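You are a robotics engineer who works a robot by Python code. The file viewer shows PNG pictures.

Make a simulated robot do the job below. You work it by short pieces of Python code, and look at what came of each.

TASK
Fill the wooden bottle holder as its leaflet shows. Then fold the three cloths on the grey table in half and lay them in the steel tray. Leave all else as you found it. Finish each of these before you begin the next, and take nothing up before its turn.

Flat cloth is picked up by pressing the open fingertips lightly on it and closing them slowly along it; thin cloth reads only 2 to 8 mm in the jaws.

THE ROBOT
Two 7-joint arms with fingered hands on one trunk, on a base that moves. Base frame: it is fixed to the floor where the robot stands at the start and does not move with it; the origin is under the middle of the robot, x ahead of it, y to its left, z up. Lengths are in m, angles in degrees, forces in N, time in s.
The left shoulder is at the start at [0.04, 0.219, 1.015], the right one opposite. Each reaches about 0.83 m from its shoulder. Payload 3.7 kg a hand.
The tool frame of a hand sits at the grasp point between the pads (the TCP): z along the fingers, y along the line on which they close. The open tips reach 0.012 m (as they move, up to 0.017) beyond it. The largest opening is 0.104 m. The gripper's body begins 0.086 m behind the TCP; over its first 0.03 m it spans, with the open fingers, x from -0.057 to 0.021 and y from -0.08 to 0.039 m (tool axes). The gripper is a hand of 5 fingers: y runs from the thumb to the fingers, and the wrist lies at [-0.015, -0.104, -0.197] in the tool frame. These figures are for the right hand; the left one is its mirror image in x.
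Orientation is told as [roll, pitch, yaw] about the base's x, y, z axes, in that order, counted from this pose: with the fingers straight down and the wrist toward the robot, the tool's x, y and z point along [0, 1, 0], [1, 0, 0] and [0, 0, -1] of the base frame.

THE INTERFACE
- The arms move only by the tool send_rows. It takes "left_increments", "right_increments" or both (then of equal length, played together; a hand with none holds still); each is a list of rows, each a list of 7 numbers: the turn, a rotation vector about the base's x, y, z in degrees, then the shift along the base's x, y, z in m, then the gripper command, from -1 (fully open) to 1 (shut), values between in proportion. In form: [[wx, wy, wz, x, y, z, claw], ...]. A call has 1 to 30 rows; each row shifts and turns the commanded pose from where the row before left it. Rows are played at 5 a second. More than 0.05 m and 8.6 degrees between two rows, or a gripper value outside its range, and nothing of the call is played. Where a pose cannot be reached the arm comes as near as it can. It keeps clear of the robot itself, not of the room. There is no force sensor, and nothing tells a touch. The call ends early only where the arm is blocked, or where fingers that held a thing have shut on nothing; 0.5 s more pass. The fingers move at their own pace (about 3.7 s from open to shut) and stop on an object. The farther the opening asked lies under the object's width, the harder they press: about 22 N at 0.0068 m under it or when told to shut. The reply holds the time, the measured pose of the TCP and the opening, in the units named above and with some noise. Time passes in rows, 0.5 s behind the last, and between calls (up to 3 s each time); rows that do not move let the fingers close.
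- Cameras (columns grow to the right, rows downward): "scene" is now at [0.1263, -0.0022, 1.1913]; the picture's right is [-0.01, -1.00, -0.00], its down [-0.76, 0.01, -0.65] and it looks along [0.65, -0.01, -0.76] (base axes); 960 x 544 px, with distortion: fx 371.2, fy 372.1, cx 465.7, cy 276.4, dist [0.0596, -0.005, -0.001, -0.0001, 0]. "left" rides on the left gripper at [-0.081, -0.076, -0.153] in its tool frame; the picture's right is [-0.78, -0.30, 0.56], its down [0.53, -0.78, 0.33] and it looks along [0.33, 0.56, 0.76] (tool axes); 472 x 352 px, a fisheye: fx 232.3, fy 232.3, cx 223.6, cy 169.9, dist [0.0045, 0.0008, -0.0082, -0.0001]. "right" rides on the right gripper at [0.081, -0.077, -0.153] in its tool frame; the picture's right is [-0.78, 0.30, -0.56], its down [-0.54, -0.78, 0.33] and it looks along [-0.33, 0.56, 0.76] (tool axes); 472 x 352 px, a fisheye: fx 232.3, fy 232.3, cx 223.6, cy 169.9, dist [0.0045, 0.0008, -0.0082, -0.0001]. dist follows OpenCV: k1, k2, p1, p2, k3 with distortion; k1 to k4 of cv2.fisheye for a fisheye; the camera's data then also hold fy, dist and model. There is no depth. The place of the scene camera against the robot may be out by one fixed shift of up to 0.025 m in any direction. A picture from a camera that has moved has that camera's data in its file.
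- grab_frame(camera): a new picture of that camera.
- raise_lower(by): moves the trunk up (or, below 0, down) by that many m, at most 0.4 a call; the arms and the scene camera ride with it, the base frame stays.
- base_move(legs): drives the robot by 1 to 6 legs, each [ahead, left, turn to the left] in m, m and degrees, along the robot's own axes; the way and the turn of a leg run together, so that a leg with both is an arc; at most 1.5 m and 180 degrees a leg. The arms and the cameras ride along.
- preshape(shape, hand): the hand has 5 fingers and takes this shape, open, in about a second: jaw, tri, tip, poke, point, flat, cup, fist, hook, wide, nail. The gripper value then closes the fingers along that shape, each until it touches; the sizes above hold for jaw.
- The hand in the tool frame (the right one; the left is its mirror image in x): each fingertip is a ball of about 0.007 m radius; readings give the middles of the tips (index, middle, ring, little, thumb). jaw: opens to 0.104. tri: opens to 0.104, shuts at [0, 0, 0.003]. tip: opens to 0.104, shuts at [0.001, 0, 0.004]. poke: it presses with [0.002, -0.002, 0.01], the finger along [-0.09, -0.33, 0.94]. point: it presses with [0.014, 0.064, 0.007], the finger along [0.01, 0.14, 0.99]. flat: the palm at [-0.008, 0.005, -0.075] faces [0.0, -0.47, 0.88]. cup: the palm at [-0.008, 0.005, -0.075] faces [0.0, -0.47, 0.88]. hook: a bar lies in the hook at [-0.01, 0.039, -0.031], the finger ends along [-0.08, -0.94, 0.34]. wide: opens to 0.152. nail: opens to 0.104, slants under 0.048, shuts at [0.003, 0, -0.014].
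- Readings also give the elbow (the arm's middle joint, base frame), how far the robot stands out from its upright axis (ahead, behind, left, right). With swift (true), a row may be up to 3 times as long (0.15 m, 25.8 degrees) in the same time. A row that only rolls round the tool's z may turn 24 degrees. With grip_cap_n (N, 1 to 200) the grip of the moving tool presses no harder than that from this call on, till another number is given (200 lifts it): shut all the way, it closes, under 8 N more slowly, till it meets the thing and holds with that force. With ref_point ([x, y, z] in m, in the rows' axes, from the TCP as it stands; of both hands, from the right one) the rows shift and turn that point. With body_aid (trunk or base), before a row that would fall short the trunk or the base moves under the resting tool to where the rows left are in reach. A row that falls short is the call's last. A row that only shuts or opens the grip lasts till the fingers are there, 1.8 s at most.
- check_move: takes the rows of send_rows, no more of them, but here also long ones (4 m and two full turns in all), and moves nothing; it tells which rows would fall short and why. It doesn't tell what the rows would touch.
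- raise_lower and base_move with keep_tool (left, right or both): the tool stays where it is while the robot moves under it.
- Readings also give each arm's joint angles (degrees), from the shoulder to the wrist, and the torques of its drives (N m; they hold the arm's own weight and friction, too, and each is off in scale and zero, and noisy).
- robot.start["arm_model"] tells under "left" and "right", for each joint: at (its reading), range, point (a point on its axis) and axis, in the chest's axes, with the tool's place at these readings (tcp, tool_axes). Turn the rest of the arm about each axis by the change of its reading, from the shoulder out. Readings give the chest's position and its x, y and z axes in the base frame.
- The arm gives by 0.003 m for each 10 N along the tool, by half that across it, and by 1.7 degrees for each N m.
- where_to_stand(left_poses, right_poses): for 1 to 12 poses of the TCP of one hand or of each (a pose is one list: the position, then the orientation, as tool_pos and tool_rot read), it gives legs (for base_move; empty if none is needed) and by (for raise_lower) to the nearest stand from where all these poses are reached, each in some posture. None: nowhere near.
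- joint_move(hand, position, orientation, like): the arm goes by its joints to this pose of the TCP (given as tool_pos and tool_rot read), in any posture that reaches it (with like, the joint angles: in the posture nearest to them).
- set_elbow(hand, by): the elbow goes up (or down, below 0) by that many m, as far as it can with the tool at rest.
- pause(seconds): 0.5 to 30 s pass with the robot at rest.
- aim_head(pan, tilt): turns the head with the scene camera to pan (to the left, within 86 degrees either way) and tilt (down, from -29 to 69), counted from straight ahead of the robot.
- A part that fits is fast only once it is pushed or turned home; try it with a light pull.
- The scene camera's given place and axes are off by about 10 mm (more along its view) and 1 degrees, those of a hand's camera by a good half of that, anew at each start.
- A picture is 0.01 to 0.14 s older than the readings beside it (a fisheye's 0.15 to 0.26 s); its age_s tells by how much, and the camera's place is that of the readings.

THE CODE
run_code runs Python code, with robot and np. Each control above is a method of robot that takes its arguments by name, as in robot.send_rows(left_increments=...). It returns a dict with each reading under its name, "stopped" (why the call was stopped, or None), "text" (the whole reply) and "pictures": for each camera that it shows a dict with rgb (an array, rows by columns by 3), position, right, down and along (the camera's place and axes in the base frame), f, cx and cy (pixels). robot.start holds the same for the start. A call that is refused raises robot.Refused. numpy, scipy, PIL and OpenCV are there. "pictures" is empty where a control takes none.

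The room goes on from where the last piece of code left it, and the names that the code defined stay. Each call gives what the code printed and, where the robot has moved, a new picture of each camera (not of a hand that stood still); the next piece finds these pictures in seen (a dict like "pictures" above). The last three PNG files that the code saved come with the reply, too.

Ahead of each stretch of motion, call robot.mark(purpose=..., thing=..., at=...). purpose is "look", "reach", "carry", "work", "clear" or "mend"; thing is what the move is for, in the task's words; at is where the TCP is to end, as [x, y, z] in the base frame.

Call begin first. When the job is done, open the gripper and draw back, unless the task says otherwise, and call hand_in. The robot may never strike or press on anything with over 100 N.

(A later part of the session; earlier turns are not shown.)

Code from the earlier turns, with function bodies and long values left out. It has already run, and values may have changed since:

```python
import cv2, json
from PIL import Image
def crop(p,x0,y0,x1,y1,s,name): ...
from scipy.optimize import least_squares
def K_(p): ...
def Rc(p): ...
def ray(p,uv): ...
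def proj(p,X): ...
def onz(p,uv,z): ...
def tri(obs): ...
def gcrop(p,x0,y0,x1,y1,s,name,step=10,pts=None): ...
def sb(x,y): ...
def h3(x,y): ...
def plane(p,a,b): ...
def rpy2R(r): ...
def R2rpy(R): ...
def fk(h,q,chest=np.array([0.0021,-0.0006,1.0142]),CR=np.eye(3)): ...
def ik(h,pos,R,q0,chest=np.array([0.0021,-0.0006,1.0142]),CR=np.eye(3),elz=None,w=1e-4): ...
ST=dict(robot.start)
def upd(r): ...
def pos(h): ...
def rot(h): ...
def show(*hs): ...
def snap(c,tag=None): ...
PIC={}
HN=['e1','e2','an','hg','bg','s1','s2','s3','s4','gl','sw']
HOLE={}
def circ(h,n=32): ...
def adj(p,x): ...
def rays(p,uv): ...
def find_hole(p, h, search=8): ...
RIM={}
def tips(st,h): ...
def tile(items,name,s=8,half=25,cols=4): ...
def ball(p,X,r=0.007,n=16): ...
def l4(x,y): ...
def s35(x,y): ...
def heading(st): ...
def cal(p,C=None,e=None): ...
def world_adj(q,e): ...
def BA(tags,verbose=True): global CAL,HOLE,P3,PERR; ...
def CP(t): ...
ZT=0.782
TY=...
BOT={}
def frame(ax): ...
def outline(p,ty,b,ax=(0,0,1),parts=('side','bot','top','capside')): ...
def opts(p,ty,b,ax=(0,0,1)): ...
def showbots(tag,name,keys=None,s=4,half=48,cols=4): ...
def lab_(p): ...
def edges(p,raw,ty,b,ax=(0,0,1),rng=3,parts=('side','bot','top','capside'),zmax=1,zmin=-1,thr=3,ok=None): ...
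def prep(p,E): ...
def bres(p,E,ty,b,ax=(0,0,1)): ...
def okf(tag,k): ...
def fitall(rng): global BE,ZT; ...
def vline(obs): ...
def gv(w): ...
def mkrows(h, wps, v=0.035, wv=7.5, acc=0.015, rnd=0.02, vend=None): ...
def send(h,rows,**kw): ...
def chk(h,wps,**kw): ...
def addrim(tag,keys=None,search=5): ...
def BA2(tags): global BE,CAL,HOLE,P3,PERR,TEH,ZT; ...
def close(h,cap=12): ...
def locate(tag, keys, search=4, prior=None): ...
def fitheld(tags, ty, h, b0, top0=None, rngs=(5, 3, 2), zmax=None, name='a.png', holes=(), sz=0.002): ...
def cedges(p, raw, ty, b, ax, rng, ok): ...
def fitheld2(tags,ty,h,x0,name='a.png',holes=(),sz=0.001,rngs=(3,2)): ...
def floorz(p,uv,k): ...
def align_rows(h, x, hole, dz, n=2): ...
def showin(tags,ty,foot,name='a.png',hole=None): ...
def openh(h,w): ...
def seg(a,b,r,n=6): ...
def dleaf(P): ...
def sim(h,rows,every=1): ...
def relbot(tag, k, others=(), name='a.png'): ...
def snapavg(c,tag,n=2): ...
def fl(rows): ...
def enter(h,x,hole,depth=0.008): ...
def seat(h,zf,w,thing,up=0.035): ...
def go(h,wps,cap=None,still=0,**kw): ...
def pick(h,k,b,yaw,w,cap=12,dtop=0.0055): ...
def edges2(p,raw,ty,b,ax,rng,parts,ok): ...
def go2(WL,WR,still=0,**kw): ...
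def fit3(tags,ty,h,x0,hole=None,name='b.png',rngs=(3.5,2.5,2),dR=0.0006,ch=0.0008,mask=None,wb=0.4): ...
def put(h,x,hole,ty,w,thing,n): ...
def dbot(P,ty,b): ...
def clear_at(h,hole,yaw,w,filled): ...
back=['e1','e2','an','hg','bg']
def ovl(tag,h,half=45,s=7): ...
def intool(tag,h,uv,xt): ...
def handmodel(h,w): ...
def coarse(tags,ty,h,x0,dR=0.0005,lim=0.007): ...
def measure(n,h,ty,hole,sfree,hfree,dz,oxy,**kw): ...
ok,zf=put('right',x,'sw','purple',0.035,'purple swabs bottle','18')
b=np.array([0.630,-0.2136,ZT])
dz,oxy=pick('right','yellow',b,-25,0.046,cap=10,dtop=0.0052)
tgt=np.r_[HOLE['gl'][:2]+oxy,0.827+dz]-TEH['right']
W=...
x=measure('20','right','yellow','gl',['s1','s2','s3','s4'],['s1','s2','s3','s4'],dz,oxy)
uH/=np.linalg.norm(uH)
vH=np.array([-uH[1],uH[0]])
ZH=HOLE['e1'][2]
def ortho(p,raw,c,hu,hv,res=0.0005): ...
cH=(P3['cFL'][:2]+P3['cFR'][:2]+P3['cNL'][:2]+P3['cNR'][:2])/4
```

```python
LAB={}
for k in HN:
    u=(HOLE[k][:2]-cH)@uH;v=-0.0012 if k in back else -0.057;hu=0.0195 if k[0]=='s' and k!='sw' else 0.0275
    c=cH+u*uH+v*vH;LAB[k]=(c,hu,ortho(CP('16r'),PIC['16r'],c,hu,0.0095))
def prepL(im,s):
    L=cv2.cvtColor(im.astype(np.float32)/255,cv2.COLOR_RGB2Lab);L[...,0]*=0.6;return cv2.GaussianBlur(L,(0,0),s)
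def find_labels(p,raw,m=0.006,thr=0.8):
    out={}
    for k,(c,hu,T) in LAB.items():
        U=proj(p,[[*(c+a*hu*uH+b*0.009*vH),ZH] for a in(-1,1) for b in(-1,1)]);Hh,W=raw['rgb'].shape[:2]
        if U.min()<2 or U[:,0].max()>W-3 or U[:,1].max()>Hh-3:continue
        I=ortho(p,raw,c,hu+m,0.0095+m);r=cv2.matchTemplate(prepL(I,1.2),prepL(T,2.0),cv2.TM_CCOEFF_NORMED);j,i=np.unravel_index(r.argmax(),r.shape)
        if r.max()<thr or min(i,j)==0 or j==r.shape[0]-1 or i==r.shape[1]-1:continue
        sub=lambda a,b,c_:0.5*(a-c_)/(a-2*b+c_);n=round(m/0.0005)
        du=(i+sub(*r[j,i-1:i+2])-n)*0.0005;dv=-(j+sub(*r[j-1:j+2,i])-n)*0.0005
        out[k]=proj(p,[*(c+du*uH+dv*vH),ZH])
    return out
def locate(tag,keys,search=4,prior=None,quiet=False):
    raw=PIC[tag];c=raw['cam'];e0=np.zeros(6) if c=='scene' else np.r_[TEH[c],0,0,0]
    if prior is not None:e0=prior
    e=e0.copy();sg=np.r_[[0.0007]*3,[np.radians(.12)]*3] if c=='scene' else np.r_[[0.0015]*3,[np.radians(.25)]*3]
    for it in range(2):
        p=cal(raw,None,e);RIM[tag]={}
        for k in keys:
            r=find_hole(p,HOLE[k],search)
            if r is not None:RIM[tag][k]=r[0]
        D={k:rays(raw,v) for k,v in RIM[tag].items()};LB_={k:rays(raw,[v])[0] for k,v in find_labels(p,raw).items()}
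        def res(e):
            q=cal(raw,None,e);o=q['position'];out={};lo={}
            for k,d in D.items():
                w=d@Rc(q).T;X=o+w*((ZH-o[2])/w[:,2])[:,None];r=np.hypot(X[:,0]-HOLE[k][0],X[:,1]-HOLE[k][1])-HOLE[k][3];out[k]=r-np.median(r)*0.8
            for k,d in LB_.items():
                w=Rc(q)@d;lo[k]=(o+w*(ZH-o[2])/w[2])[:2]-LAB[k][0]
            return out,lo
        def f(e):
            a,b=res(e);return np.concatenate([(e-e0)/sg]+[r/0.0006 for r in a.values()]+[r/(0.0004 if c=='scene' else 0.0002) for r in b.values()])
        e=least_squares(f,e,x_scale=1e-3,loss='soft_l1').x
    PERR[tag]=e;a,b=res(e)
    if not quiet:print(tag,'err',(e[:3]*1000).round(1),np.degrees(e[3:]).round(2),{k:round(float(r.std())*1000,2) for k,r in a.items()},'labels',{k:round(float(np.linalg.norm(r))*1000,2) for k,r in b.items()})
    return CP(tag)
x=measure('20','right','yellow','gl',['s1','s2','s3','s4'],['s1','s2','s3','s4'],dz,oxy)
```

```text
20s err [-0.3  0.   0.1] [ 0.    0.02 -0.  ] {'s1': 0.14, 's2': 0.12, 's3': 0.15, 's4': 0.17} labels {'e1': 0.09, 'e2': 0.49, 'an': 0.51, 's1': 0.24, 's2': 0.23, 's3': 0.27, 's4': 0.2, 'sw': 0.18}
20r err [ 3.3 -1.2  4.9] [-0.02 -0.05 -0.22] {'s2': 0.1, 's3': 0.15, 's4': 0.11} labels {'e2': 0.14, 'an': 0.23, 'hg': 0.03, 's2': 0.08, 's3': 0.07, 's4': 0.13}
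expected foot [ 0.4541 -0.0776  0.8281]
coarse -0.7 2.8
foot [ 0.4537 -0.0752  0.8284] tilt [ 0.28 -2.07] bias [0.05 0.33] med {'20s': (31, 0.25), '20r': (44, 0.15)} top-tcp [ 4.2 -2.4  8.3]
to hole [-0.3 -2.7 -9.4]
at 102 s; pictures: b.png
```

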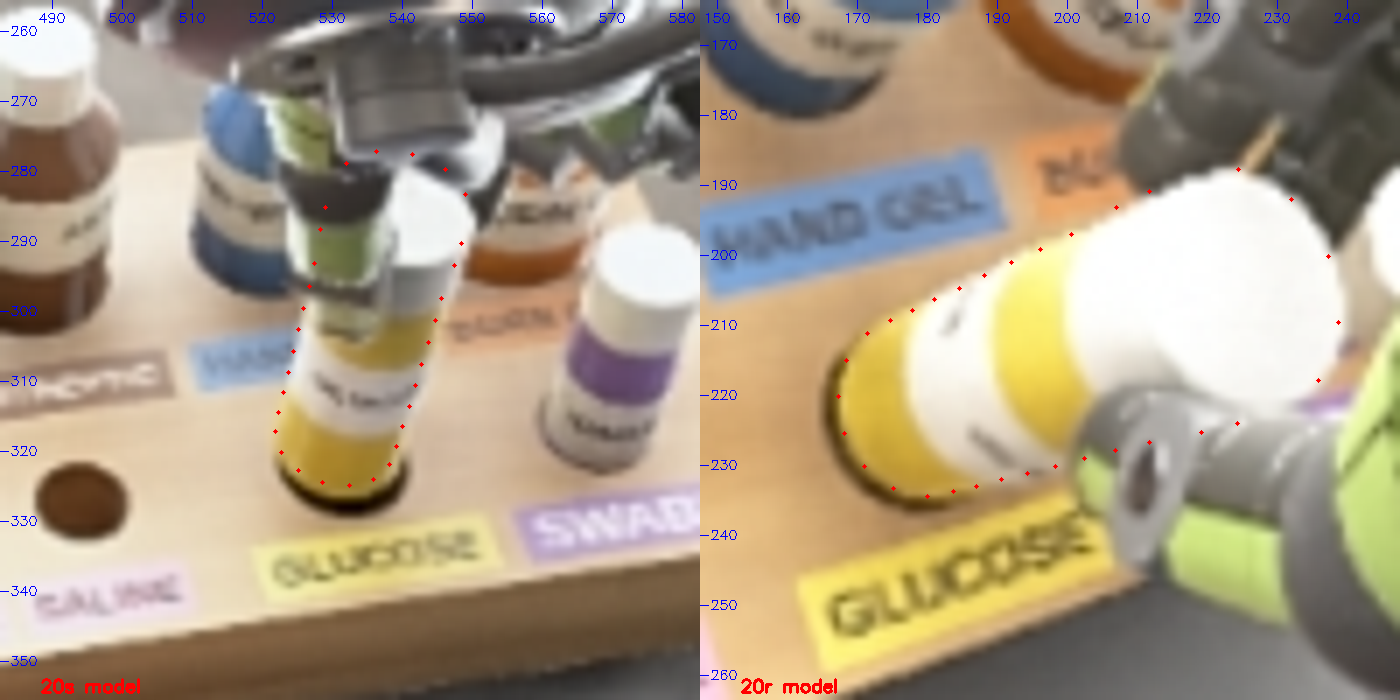

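```python
x0=x.copy();x0[2]=0.8252
x=fit3(['20s','20r'],'yellow','right',x0,'gl',rngs=(2.5,1.5),wb=0.4)
```

```text
foot [ 0.4537 -0.0753  0.8252] tilt [ 0.37 -1.61] bias [0.11 0.25] med {'20s': (37, 0.35), '20r': (37, 0.2)} top-tcp [ 4.3 -1.9  5. ]
to hole [-0.3 -2.6 -6.2]
at 102 s; pictures: b.png
```

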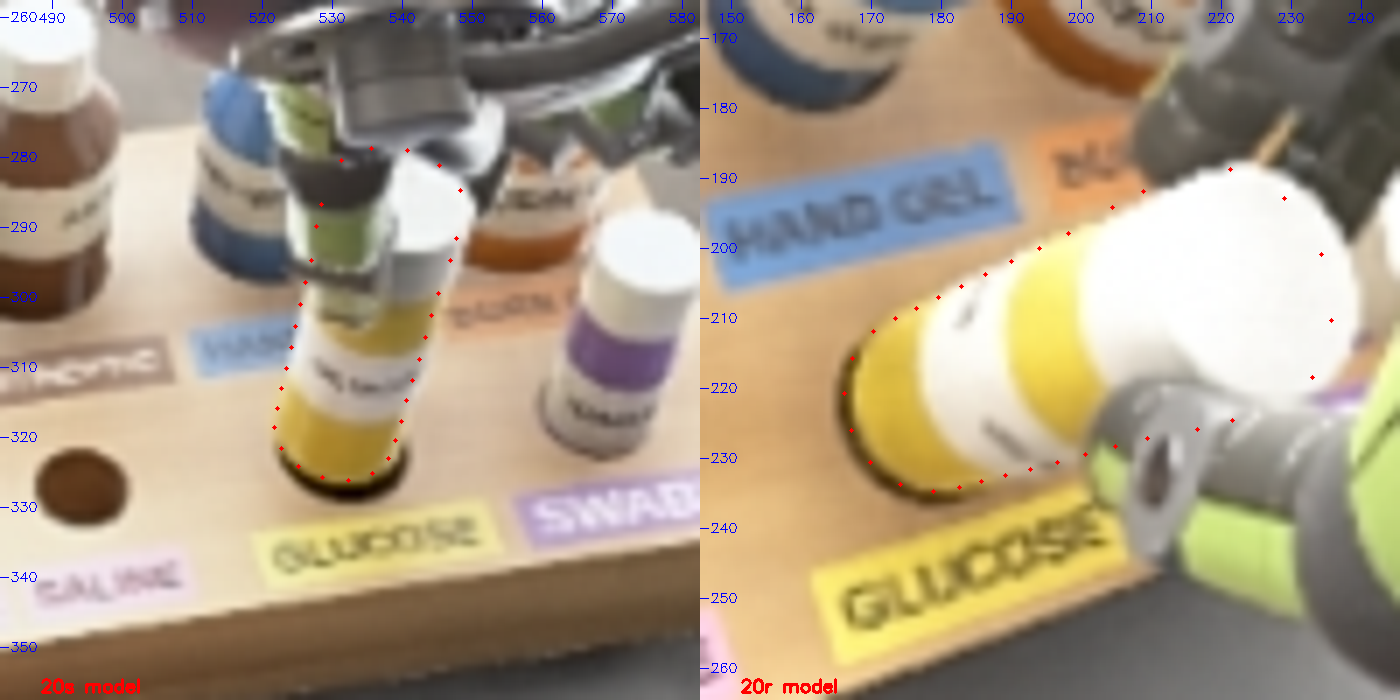

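```python
x=np.r_[0.4535,-0.0762,0.8262,np.radians([0.3,-1.6])]
ok,zf=put('right',x,'gl','yellow',0.038,'yellow glucose bottle','20')
if ok:
    robot.mark(purpose='reach',thing='pink saline bottle',at=[0.578,-0.2855,0.846])
    go('right',[(pos('right')+[0,0,0.06],),([0.53,-0.21,0.92],[0,0,-25]),([0.578,-0.2855,0.875],[0,0,-25],0.036)],vend=0.008,still=1);show('right')
    snapavg('scene','21s');snapavg('right','21r');b=relbot('21r','p4')
```

```text
right pos [0.4503, -0.076, 0.8814] rot [-1.1, -1.3, -30.2] w 0.0167 q [97.1, 21.1, -106.7, 114.5, -121.0, 97.0, -55.2] el [0.341, -0.315, 1.156]
t 103.4 base [0.0011, 0.0007, -0.6] chest [0.0012, 0.0018, 1.124]
sank 0.015600000000000058 asked 0.015260502928785889 [14.12, -0.39, 6.25, -1.3, -0.76, 0.3, 0.22]
lag -0.0003394970712141676 shift in hand px [0 0] 0.9743922
sank 0.017199999999999993 asked 0.01743949707121417 [14.12, 0.01, 6.15, -0.71, -0.71, 0.32, 0.24]
after release 0.0 0.0402
right pos [0.5781, -0.2867, 0.8745] rot [-0.2, 0.1, -25.2] w 0.0378 q [96.2, 48.6, -108.4, 95.2, -125.1, 67.5, -96.9] el [0.263, -0.4449, 1.1429]
t 108.8 base [0.0011, 0.0007, -0.6] chest [0.0012, 0.0006, 1.1241]
p4 [ 0.5805 -0.2883  0.7788] vs map [-0.8 -1.7 -1.6] med 0.2
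at 109 s; pictures: scene, right, a.png
```

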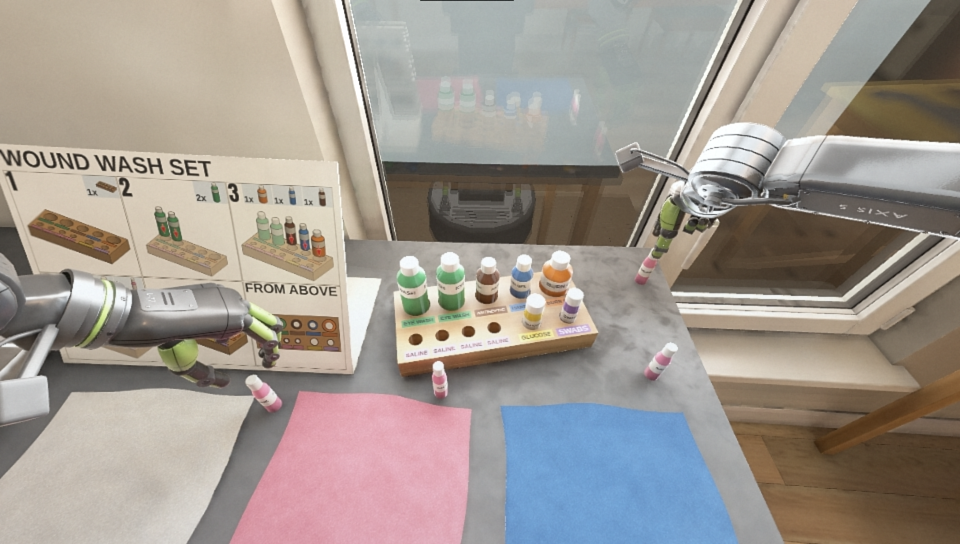

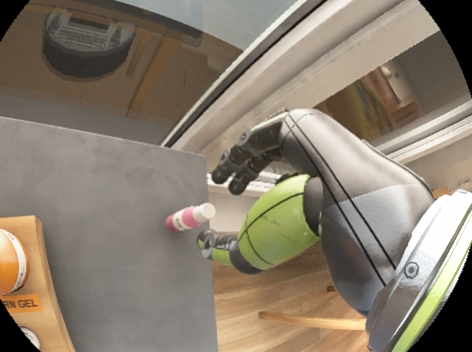

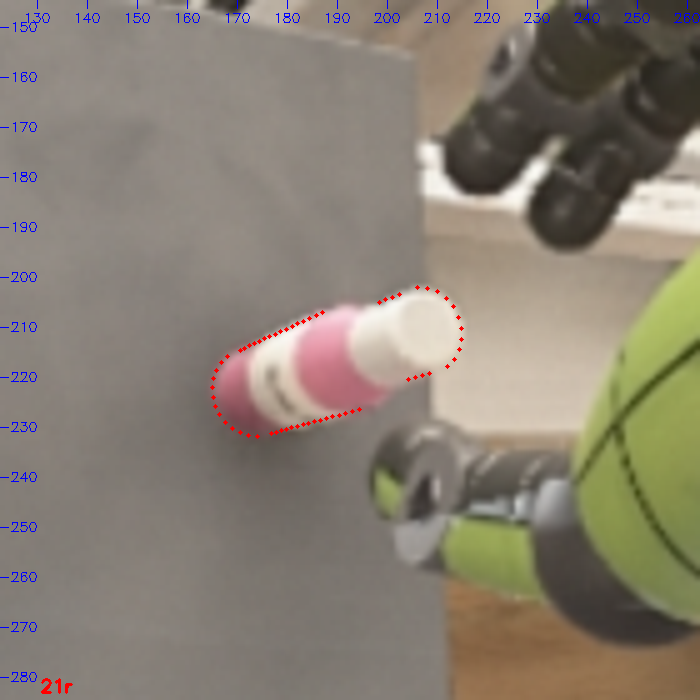

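```python
def pick(h,k,b,yaw,w,cap=12,dtop=0.0055,oy=0.001):
    T=TY[BOT[k][0]];R=rpy2R([0,0,yaw]);z=b[2]+T[4]-dtop-TEH[h][2]
    P=np.r_[b[:2],z]-R[:,1]*oy
    go(h,[(P,[0,0,yaw],w)],acc=0.008,still=1);close(h,cap);show(h)
    return T[4]-dtop+(pos(h)[2]-z),pos(h)[:2]-b[:2]
b=np.array([0.5803,-0.2879,0.779])
dz,oxy=pick('right','p4',b,-25,0.032,cap=8,dtop=0.004,oy=0.0015)
p=snapavg('right','22r');p=cal(p,None,np.r_[0,0,TEH['right'][2],0,0,0])
tile([(p,proj(p,b+[0,0,.045]),opts(p,TY['pink'],b)[::2],'22r')],'a.png',7,50,1)
```

```text
grip 0.0054 [[ 0.009   0.003   0.004 ]
 [-0.009   0.0067  0.004 ]
 [ 0.     -0.0158  0.0022]]
right pos [0.5786, -0.2868, 0.8481] rot [-0.2, 0.1, -24.7] w 0.0054 q [94.0, 47.8, -110.4, 94.0, -127.4, 64.3, -95.0] el [0.2671, -0.442, 1.1348]
t 112.2 base [0.0011, 0.0007, -0.6] chest [0.0013, 0.0005, 1.1254]
at 112 s; pictures: scene, right, a.png
```

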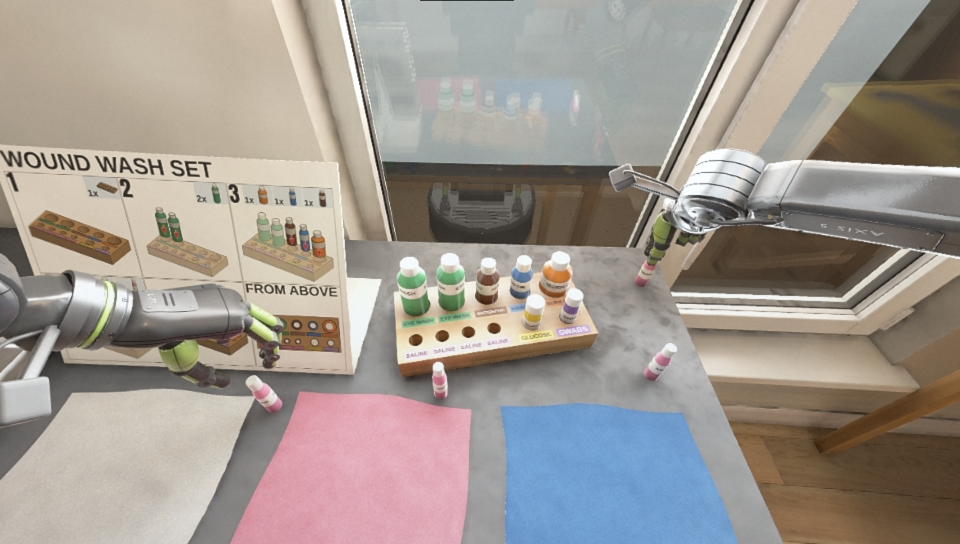

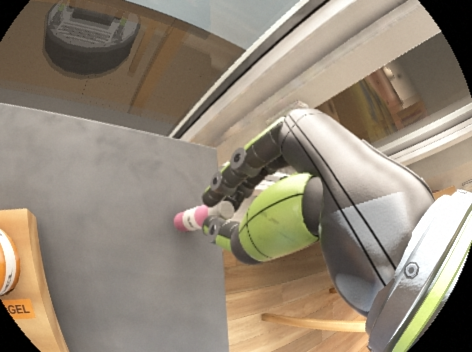

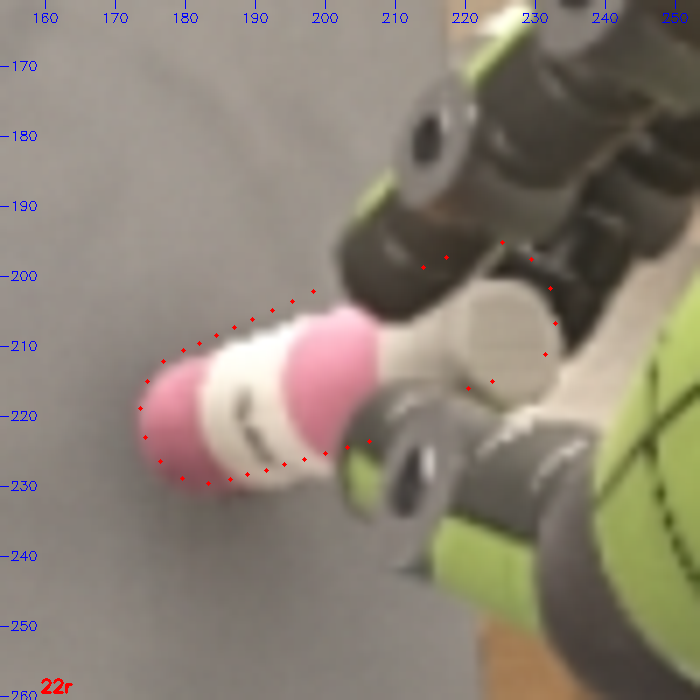

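```python
def capc(h):
    P=np.array(ST[h+'_fingertips'])[[0,1,4],:2];A=2*(P[1:]-P[0]);c=np.linalg.solve(A,(P[1:]**2).sum(1)-(P[0]**2).sum());print('cap in hand',c,'r',np.linalg.norm(P[0]-c)-.007);return rot(h)@np.r_[c,0]
def measure(n,h,ty,hole,sfree,hfree,dz,oxy=None,lim=0.007,**kw):
    snapavg('scene',n+'s',3);snapavg(h,n+h[0],3)
    locate(n+'s',sfree);locate(n+h[0],hfree,search=6)
    e=PERR[n+h[0]];de=e[:3]+np.cross(e[3:],pos(h)-PIC[n+h[0]]['position']);de[2]=0.7*de[2]+0.3*TEH[h][2]
    x0=np.r_[pos(h)+de+capc(h)-[0,0,dz],0,0];print('expected foot',x0[:3])
    x0=coarse([n+'s',n+h[0]],ty,h,x0,lim=lim)
    return fit3([n+'s',n+h[0]],ty,h,x0,hole,rngs=(2,1.5),wb=0.3,**kw)
robot.mark(purpose='carry',thing='pink saline bottle',at=[0.438,-0.02,0.863])
tgt=np.r_[HOLE['s4'][:2]+[0.001,0.0],0.828+dz]-[0.003,-0.001,0.004]
W=[(pos('right')+[0,0,0.05],),([0.50,-0.19,0.968],[0,0,-28]),(np.r_[tgt[:2]+[0.0,-0.012],0.965],[0,0,-30]),(tgt+[0,0,0.03],),(tgt,)]
go('right',W,vend=0.008,still=1);show('right')
x=measure('23','right','pink','s4',['s1','s2','s3'],['s1','s2','s3'],dz)
```

```text
right pos [0.439, -0.0185, 0.8952] rot [0.2, -0.2, -29.9] w 0.0054 q [102.2, 10.9, -108.0, 110.1, -113.2, 94.6, -50.0] el [0.349, -0.2609, 1.184]
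t 115.6 base [0.0011, 0.0007, -0.6] chest [0.0014, 0.0019, 1.1232]
23s err [-0.2  0.   0.1] [ 0.    0.02 -0.01] {'s1': 0.11, 's2': 0.14, 's3': 0.12} labels {'e1': 0.13, 'e2': 0.51, 's1': 0.25, 's2': 0.24, 's3': 0.25, 's4': 0.17, 'sw': 0.18}
23r err [ 3.9 -1.5  3.4] [-0.02 -0.04 -0.27] {'s1': 0.12, 's2': 0.13, 's3': 0.08} labels {'e1': 0.14, 'e2': 0.18, 'an': 0.29, 's1': 0.06, 's2': 0.06, 's3': 0.06, 's4': 0.14}
cap in hand [-0.0016 -0.0029] r 0.0050946789058954065
expected foot [ 0.4393 -0.0202  0.827 ]
coarse 3.5 2.1
foot [ 0.4423 -0.0186  0.8269] tilt [-1.74 -0.66] bias [-0.12  0.33] med {'23s': (38, 0.28), '23r': (41, 0.16)} top-tcp [ 1.  -0.9  6.7]
to hole [-1.5 -2.1 -8. ]
at 116 s; pictures: scene, right, b.png
```

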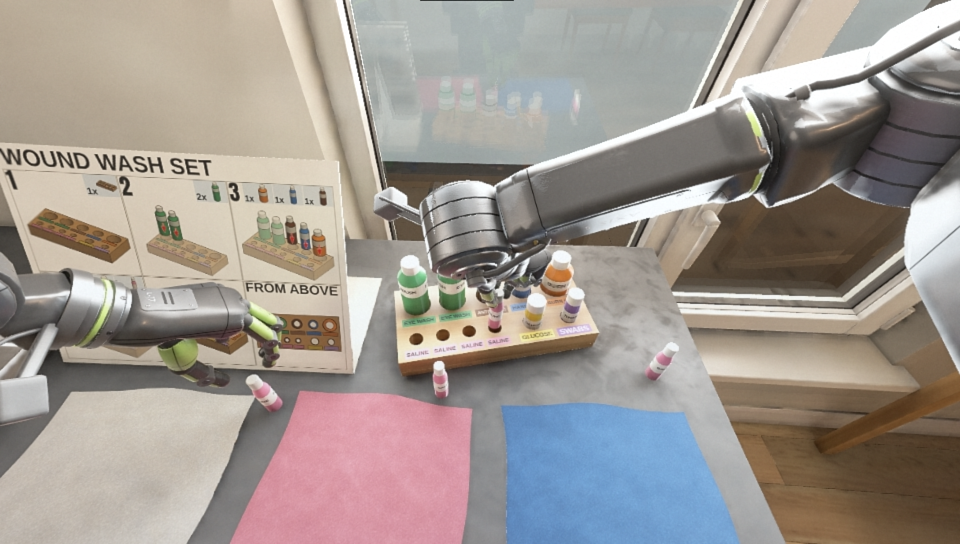

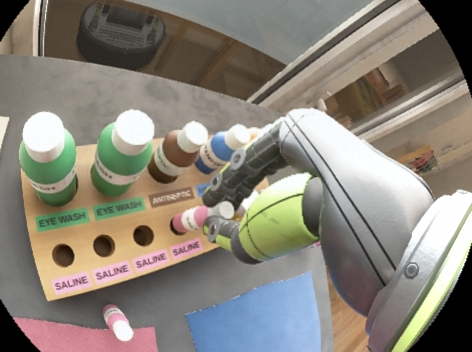

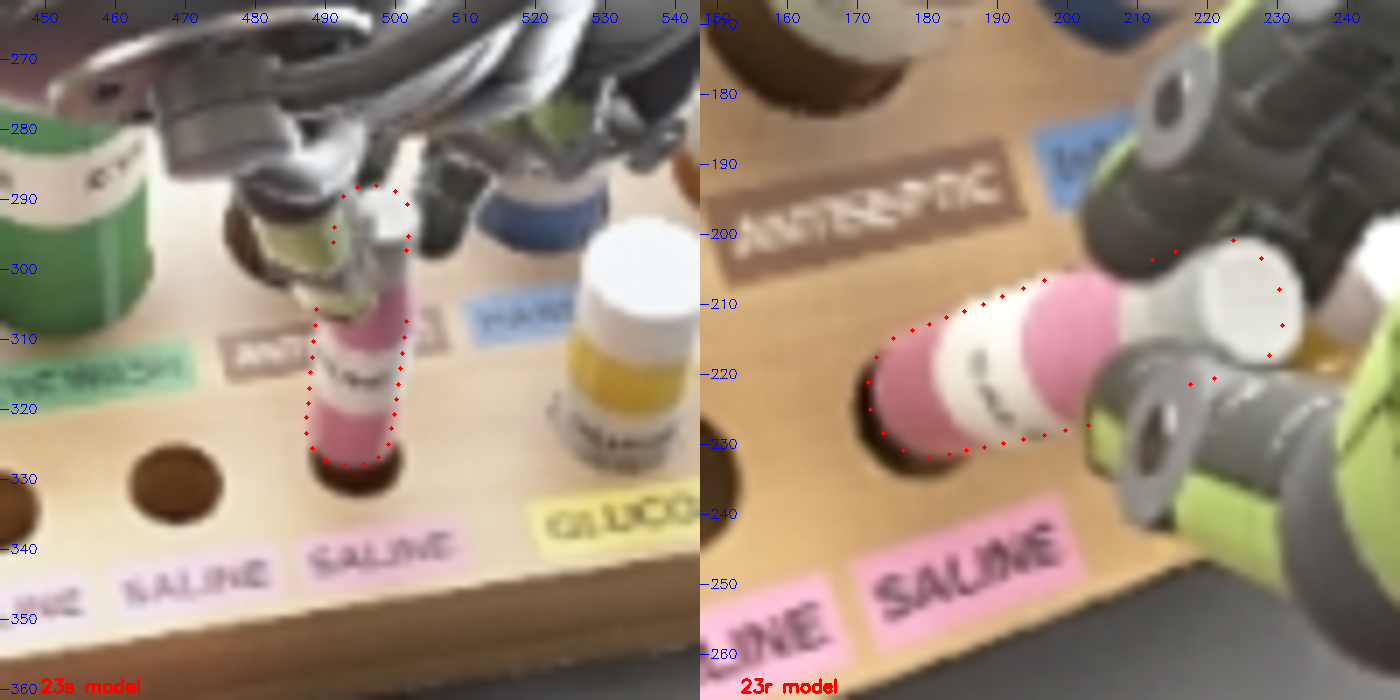

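```python
x=np.r_[0.4422,-0.0193,0.827,np.radians([-1.7,-1.5])]
ok,zf=put('right',x,'s4','pink',0.024,'pink saline bottle','23')
if ok:
    robot.mark(purpose='reach',thing='pink saline bottle',at=[0.393,-0.2515,0.847])
    W=[(pos('right')+[0,0,0.05],),([0.405,-0.15,0.92],[0,0,-25]),([0.393,-0.2515,0.875],[0,0,-22],0.034)]
    go('right',W,vend=0.008,still=1);show('right')
    snapavg('scene','24s');snapavg('right','24r');b=relbot('24r','p3')
```

```text
right pos [0.4401, -0.0192, 0.8793] rot [-2.1, 0.6, -29.9] w 0.0054 q [100.6, 9.7, -109.2, 107.6, -113.0, 94.2, -51.6] el [0.3521, -0.2539, 1.1751]
t 117.1 base [0.0011, 0.0007, -0.6] chest [0.0014, 0.0019, 1.1232]
sank 0.015900000000000025 asked 0.016060502928785803 [14.47, 0.38, 5.95, -1.69, -0.71, 0.34, 0.23]
lag 0.00016050292878577732 shift in hand px [0 0] 0.95496
sank 0.017299999999999982 asked 0.01743949707121417 [14.04, 0.12, 5.66, -1.52, -0.68, 0.37, 0.27]
after release 9.999999999998899e-05 0.0267
right pos [0.3924, -0.2508, 0.8746] rot [0.2, 0.0, -22.2] w 0.034 q [107.2, 61.9, -122.5, 138.5, -135.0, 80.5, -73.3] el [0.2, -0.4911, 1.163]
t 122.6 base [0.0011, 0.0007, -0.6] chest [0.0006, 0.0003, 1.1236]
p3 [ 0.3946 -0.2538  0.7798] vs map [-1.2 -1.6 -0.6] med 0.2
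at 123 s; pictures: scene, right, a.png
```

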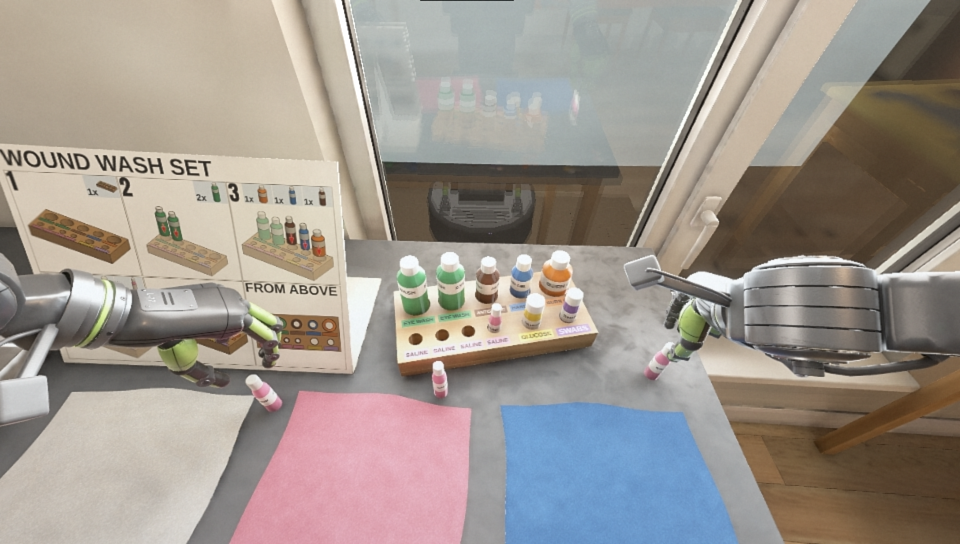

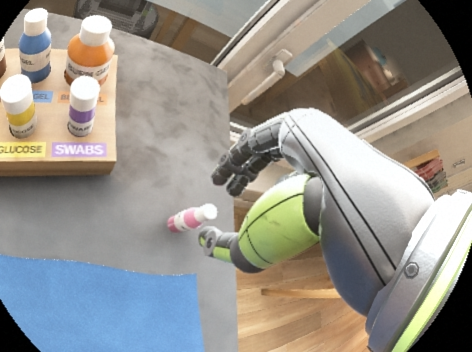

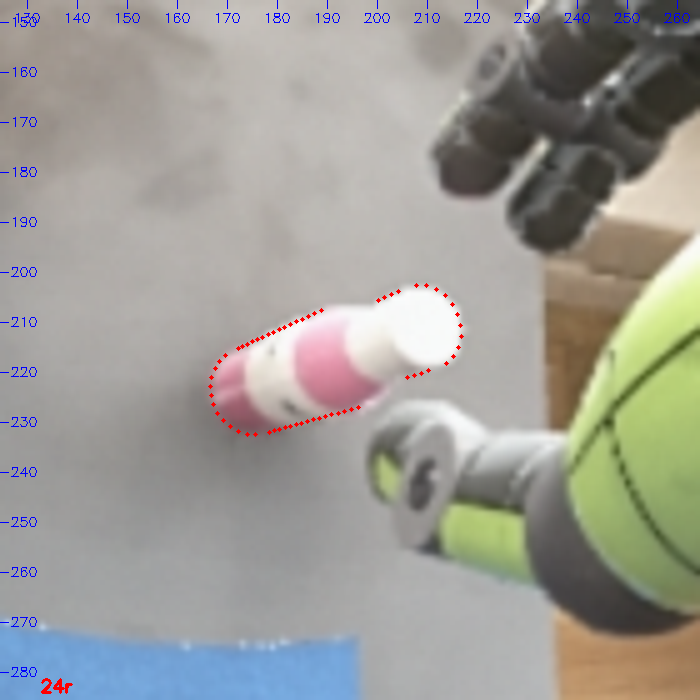

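```python
b=np.array([0.3945,-0.2536,0.7798])
dz,oxy=pick('right','p3',b,-22,0.032,cap=8,dtop=0.004,oy=0.0)
robot.mark(purpose='carry',thing='pink saline bottle',at=[0.429,0.019,0.863])
tgt=np.r_[HOLE['s3'][:2]+[0.0,0.0],0.828+dz]-[0.0035,-0.001,0.0035]
W=[(pos('right')+[0,0,0.05],),([0.385,-0.12,0.935],[0,0,-22]),([0.395,0.005,0.935],[0,0,-22]),(tgt+[0,0,0.022],),(tgt,)]
go('right',W,vend=0.008,still=1);show('right')
x=measure('25','right','pink','s3',['s1','s2'],['s1','s2'],dz)
```

```text
grip 0.0057 [[ 0.0089  0.0068  0.0044]
 [-0.0094  0.0073  0.0043]
 [ 0.0013 -0.0145  0.003 ]]
right pos [0.3945, -0.254, 0.8492] rot [0.2, 0.0, -22.2] w 0.0057 q [103.0, 61.4, -124.2, 136.6, -140.2, 78.5, -71.5] el [0.2051, -0.49, 1.1509]
t 125.8 base [0.0011, 0.0007, -0.6] chest [0.0006, 0.0004, 1.1236]
right pos [0.4281, 0.0188, 0.8952] rot [-0.2, 0.0, -21.8] w 0.0057 q [102.7, 6.1, -107.8, 108.8, -113.7, 91.8, -53.8] el [0.3509, -0.2341, 1.1882]
t 130.1 base [0.0011, 0.0007, -0.6] chest [0.0013, 0.0023, 1.1234]
25s err [-0.2  0.   0.1] [ 0.01  0.02 -0.02] {'s1': 0.15, 's2': 0.13} labels {'e1': 0.09, 's1': 0.17, 's2': 0.18, 's3': 0.17, 's4': 0.28, 'sw': 0.1}
25r err [ 4.5 -1.1  2.3] [ 0.02 -0.2  -0.26] {'s1': 0.14, 's2': 0.12} labels {'e1': 0.03, 'e2': 0.08, 's1': 0.09, 's2': 0.03, 's3': 0.11}
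cap in hand [-0.001  -0.0023] r 0.005754546519231101
expected foot [0.4302 0.0176 0.8259]
coarse 0.7 2.1
foot [0.4307 0.0192 0.8258] tilt [-0.04 -0.65] bias [-0.28  0.4 ] med {'25s': (36, 0.4), '25r': (40, 0.12)} top-tcp [ 2.5 -0.5  5.6]
to hole [ 1.5 -1.  -6.9]
at 130 s; pictures: scene, right, b.png
```

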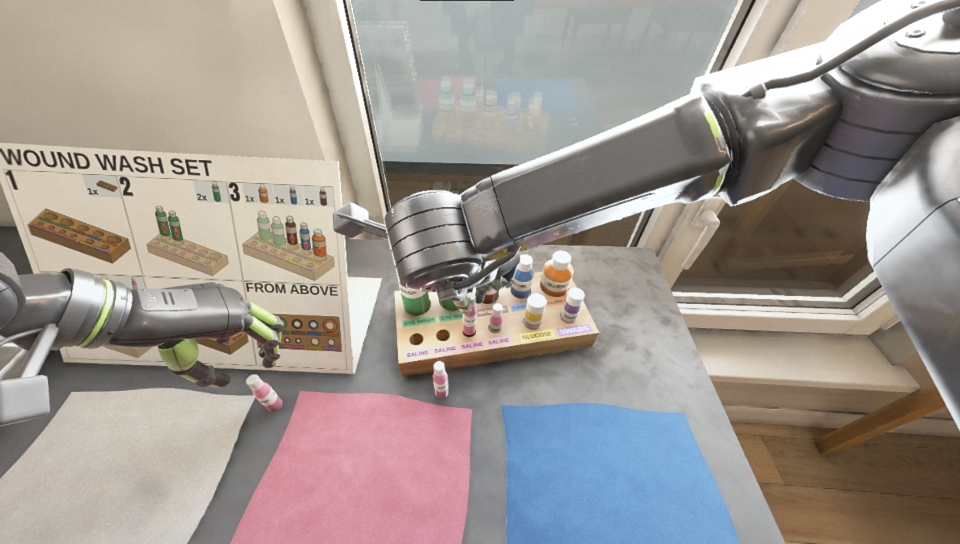

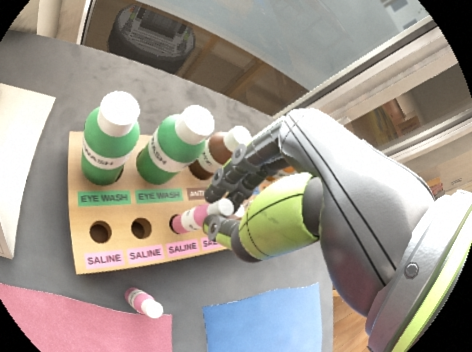

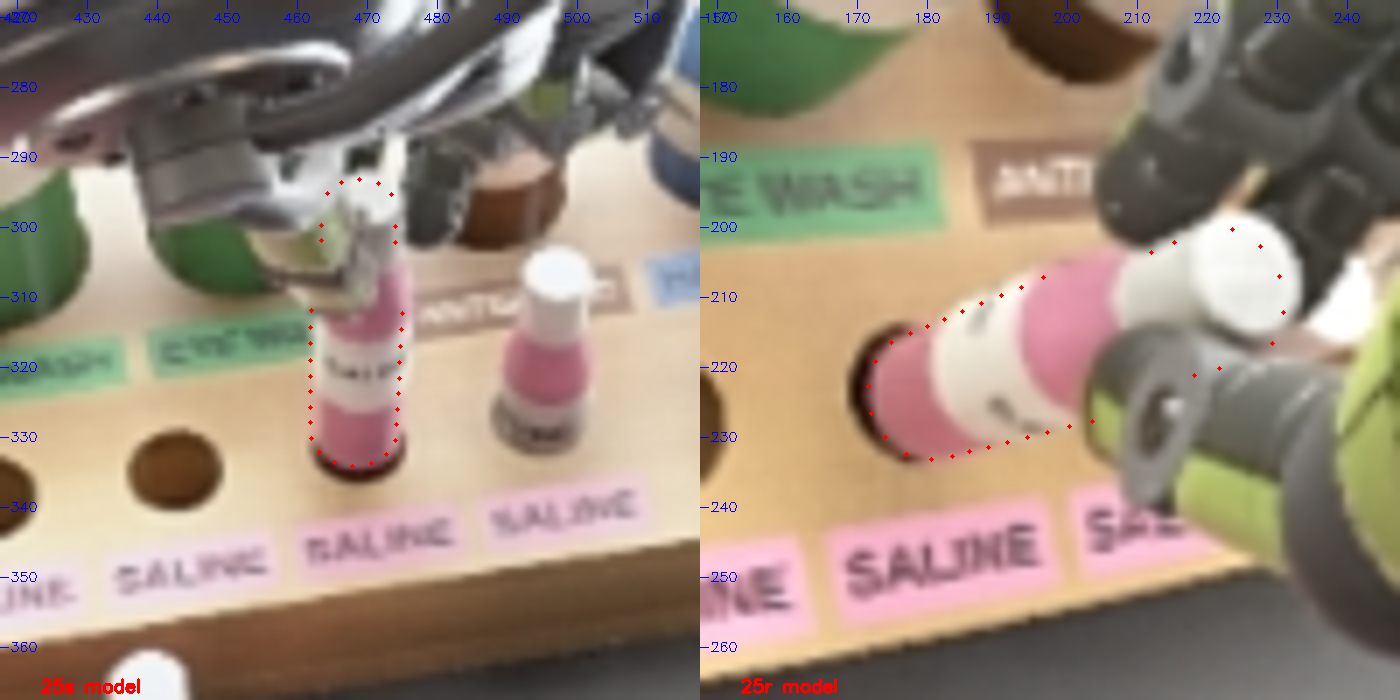

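```python
x=np.r_[0.4308,0.0185,0.826,np.radians([0.6,-1.1])]
ok,zf=put('right',x,'s3','pink',0.024,'pink saline bottle','25')
if ok:
    robot.mark(purpose='clear',thing='pink saline bottle',at=[0.43,-0.27,0.93])
    go('right',[(pos('right')+[0,0,0.055],),([0.43,-0.27,0.93],[0,0,-15],0.04)]);show('right')
    snapavg('scene','26s');snapavg('left','26l');b=relbot('26l','p1')
    p=CP('26s');T=tips(ST,'left');tile([(p,proj(p,pos('left')),np.vstack([ball(p,T[i]+TEH['left']) for i in(0,1,4)]+[opts(p,TY['pink'],BOT['p1'][1])[::2]]),'26s')],'b.png',7,60,1)
    print(ST['left_fingertips']);show('left')
```

```text
right pos [0.4296, 0.0205, 0.8807] rot [-1.1, -0.8, -21.8] w 0.0057 q [101.4, 4.6, -109.5, 107.6, -115.2, 91.8, -53.1] el [0.3529, -0.226, 1.1801]
t 131.8 base [0.0011, 0.0007, -0.6] chest [0.0013, 0.0023, 1.1234]
sank 0.014499999999999957 asked 0.0150605029287858 [13.93, 0.49, 5.93, -1.47, -0.78, 0.34, 0.3]
lag 0.0005605029287858443 shift in hand px [0 0] 0.94411737
sank 0.01760000000000006 asked 0.01743949707121417 [13.81, 0.27, 5.72, -1.44, -0.77, 0.35, 0.28]
after release 0.00019999999999997797 0.024
right pos [0.4303, -0.2692, 0.9299] rot [-0.1, -0.3, -15.1] w 0.0381 q [116.7, 66.2, -119.8, 131.8, -123.4, 74.0, -93.4] el [0.1731, -0.502, 1.18]
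t 137.8 base [0.0011, 0.0007, -0.6] chest [0.0007, 0.0002, 1.1234]
p1 [0.3235 0.2867 0.7807] vs map [-2.9  3.5  0.2] med 0.26
[[-0.0082, 0.0226, 0.0046], [0.0092, 0.0246, 0.0034], [0.0245, -0.0073, -0.055], [0.036, -0.0074, -0.0615], [0.0, -0.0252, 0.0031]]
left pos [0.3261, 0.2833, 0.8849] rot [-0.2, 0.4, -50.0] w 0.0329 q [83.0, 95.0, -92.7, 133.1, 93.5, -47.0, -15.9] el [0.032, 0.5369, 1.1242]
t 137.8 base [0.0011, 0.0007, -0.6] chest [0.0007, 0.0002, 1.1234]
at 138 s; pictures: scene, right, a.png, b.png
```

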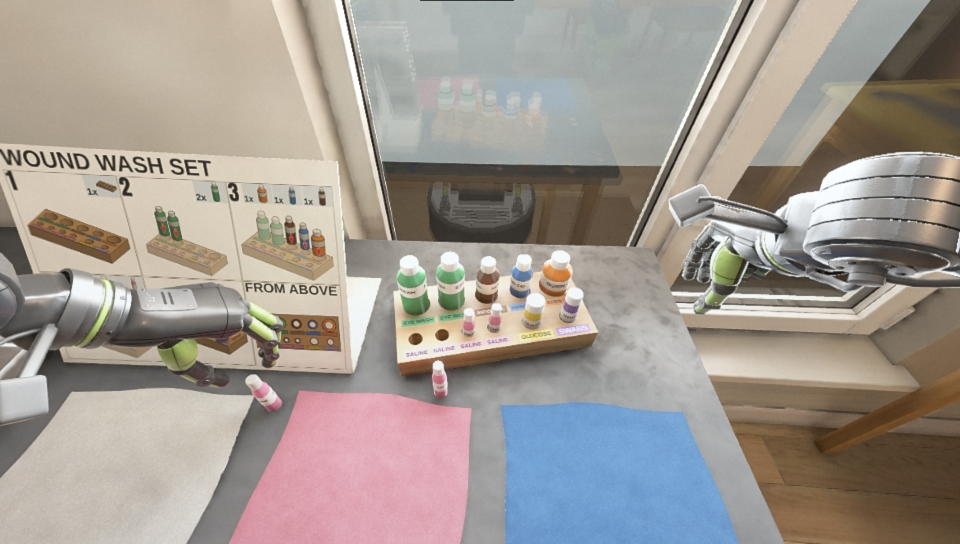

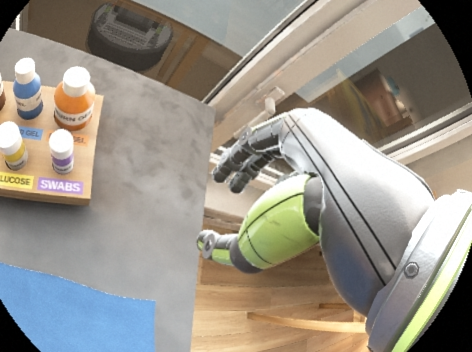

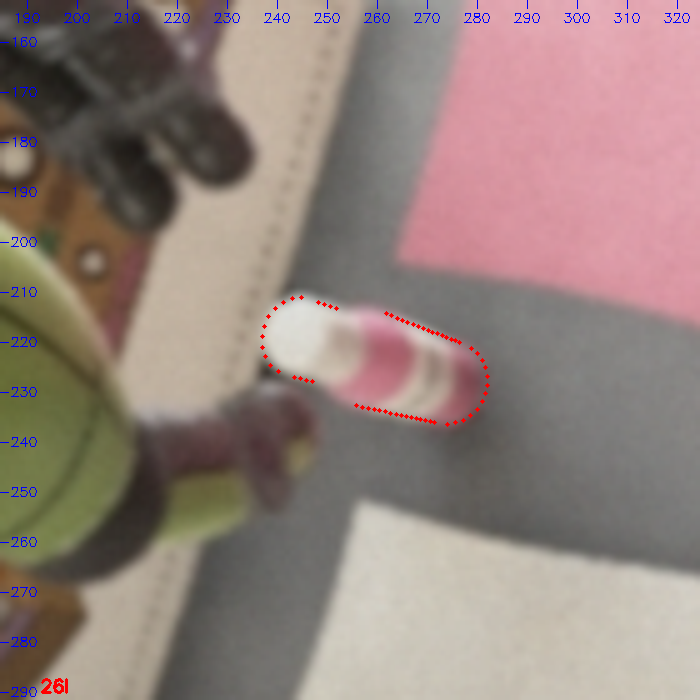

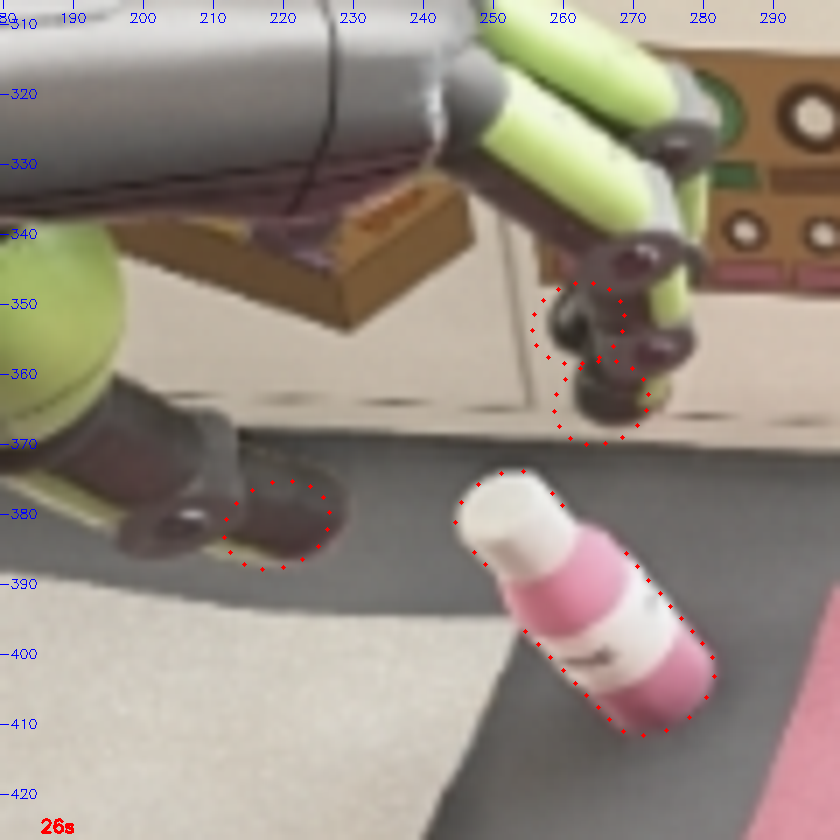

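```python
robot.mark(purpose='reach',thing='pink saline bottle',at=[0.3235,0.2865,0.853])
b=np.array([0.3236,0.2864,0.7805])
dz,oxy=pick('left','p1',b,-50,0.032,cap=8,dtop=0.004,oy=0.0)
tgt=np.r_[HOLE['s1'][:2],0.828+dz]-[0.0005,0.0005,-0.0017]
W=[(pos('left')+[0,-0.005,0.05],),([0.35,0.2,0.915],[0,0,-45]),([0.385,0.105,0.92],[0,0,-5]),(tgt+[-0.012,0,0.02],[0,0,52]),(tgt,[0,0,55])]
sim('left',mkrows('left',W,vend=0.008),2);chk('left',W)
```

```text
grip 0.0049 [[-0.0093  0.0099  0.0039]
 [ 0.0092  0.0067  0.0042]
 [-0.0002 -0.0125  0.0027]]
left pos [0.3233, 0.2866, 0.8538] rot [-0.1, -0.3, -50.1] w 0.0049 q [78.9, 95.1, -96.3, 131.9, 90.3, -40.4, -18.2] el [0.0319, 0.5371, 1.123]
t 140.7 base [0.0011, 0.0007, -0.6] chest [0.0007, 0.0003, 1.1233]
0 [0.323 0.285 0.869] q [ 80.  95. -95. 133.  92. -43. -17.] el [0.03 0.54 1.12] err 0.000 hand 0.054 arm 0.190 maxx 0.388
2 [0.332 0.254 0.908] q [ 85.  91. -90. 136.  89. -50.  -4.] el [0.06 0.54 1.12] err 0.000 hand 0.065 arm 0.203 maxx 0.397
4 [0.352 0.194 0.915] q [ 86.  77. -88. 139.  73. -55.  24.] el [0.13 0.52 1.12] err 0.000 hand 0.050 arm 0.197 maxx 0.416
6 [0.365 0.158 0.917] q [ 85.  65. -87. 141.  58. -67.  55.] el [0.19 0.5  1.11] err 0.000 hand 0.047 arm 0.203 maxx 0.424
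8 [0.379 0.123 0.919] q [ 85.  50. -87. 140.  52. -84.  78.] el [0.26 0.45 1.11] err 0.000 hand 0.054 arm 0.201 maxx 0.438
10 [0.387 0.104 0.92 ] q [ 86.  40. -87. 136.  51. -97.  96.] el [0.29 0.41 1.11] err 0.000 hand 0.061 arm 0.165 maxx 0.446
12 [0.392 0.101 0.921] q [  85.   33.  -87.  132.   53. -108.  110.] el [0.31 0.38 1.1 ] err 0.000 hand 0.058 arm 0.146 maxx 0.450
14 [0.396 0.099 0.921] q [  89.   27.  -90.  127.   60. -114.  126.] el [0.33 0.35 1.12] err 0.000 hand 0.053 arm 0.141 maxx 0.451
16 [0.401 0.096 0.921] q [  95.   22.  -96.  121.   70. -114.  141.] el [0.34 0.32 1.15] err 0.000 hand 0.052 arm 0.148 maxx 0.450
18 [0.41  0.095 0.908] q [  94.   20.  -98.  116.   71. -114.  146.] el [0.34 0.31 1.15] err 0.000 hand 0.044 arm 0.143 maxx 0.457
19 [0.414 0.095 0.901] q [  94.   20.  -99.  114.   71. -113.  146.] el [0.34 0.31 1.14] err 0.000 hand 0.040 arm 0.141 maxx 0.463
every row is in reach
left fingertips at the last pose, as now bent (base frame): [[0.428, 0.098, 0.897], [0.411, 0.106, 0.897], [0.39, 0.104, 0.961], [0.381, 0.109, 0.967], [0.408, 0.086, 0.898]]
at 141 s; pictures: scene, left
```

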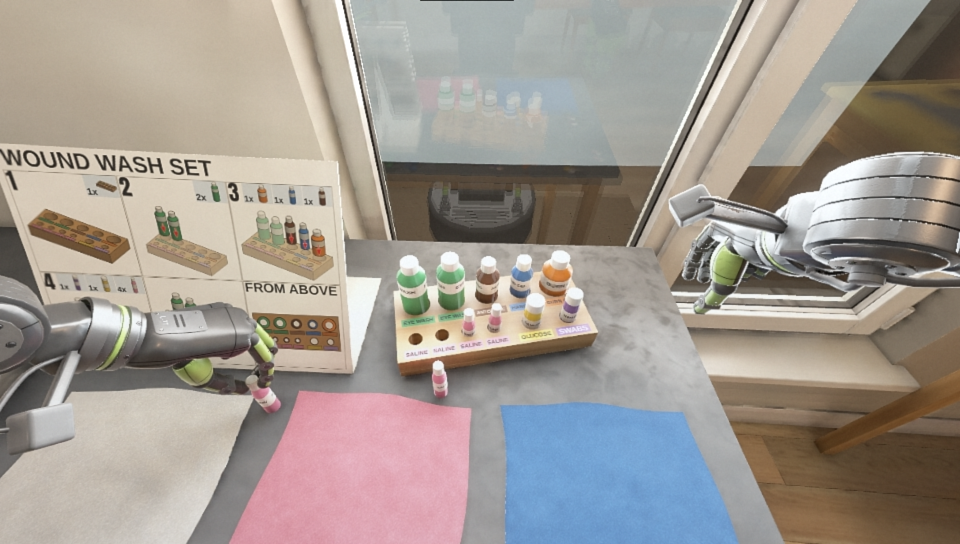

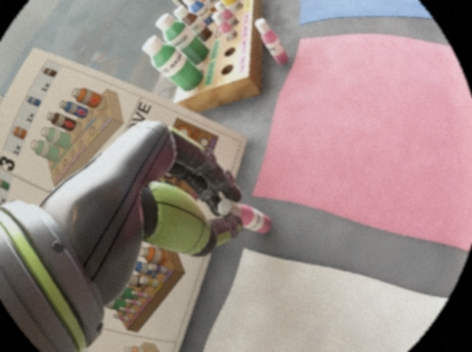

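```python
robot.mark(purpose='carry',thing='pink saline bottle',at=[0.414,0.095,0.866])
go('left',W,vend=0.008,still=1);show('left')
x=measure('27','left','pink','s1',['s2'],['s2'],dz)
```

```text
left pos [0.4146, 0.0942, 0.9015] rot [0.3, 0.0, 54.6] w 0.0043 q [103.8, 17.6, -109.0, 114.9, 77.5, -103.5, 149.5] el [0.341, 0.2969, 1.1911]
t 145.3 base [0.0011, 0.0007, -0.6] chest [0.0019, -0.0017, 1.1236]
27s err [-0.1  0.  -0. ] [ 0.01  0.03 -0.02] {'s2': 0.17} labels {'s1': 0.12, 's2': 0.18, 's3': 0.15, 's4': 0.06, 'sw': 0.08}
27l err [ 1.3  1.2 -2.6] [ 0.35 -0.04  0.35] {'s2': 0.08} labels {'e1': 0.17, 'e2': 0.22, 'an': 0.29, 'hg': 0.21, 's1': 0.04, 's2': 0.12, 's3': 0.13, 's4': 0.14}
cap in hand [-0.0011 -0.0002] r 0.005356375422402839
expected foot [0.4161 0.0955 0.828 ]
coarse 3.5 -0.7
foot [0.4185 0.095  0.8278] tilt [-1.05 -0.05] bias [0.49 0.24] med {'27s': (41, 0.4), '27l': (49, 0.26)} top-tcp [2.5 0.7 1.3]
to hole [-3.6  0.7 -8.9]
at 145 s; pictures: scene, left, b.png
```

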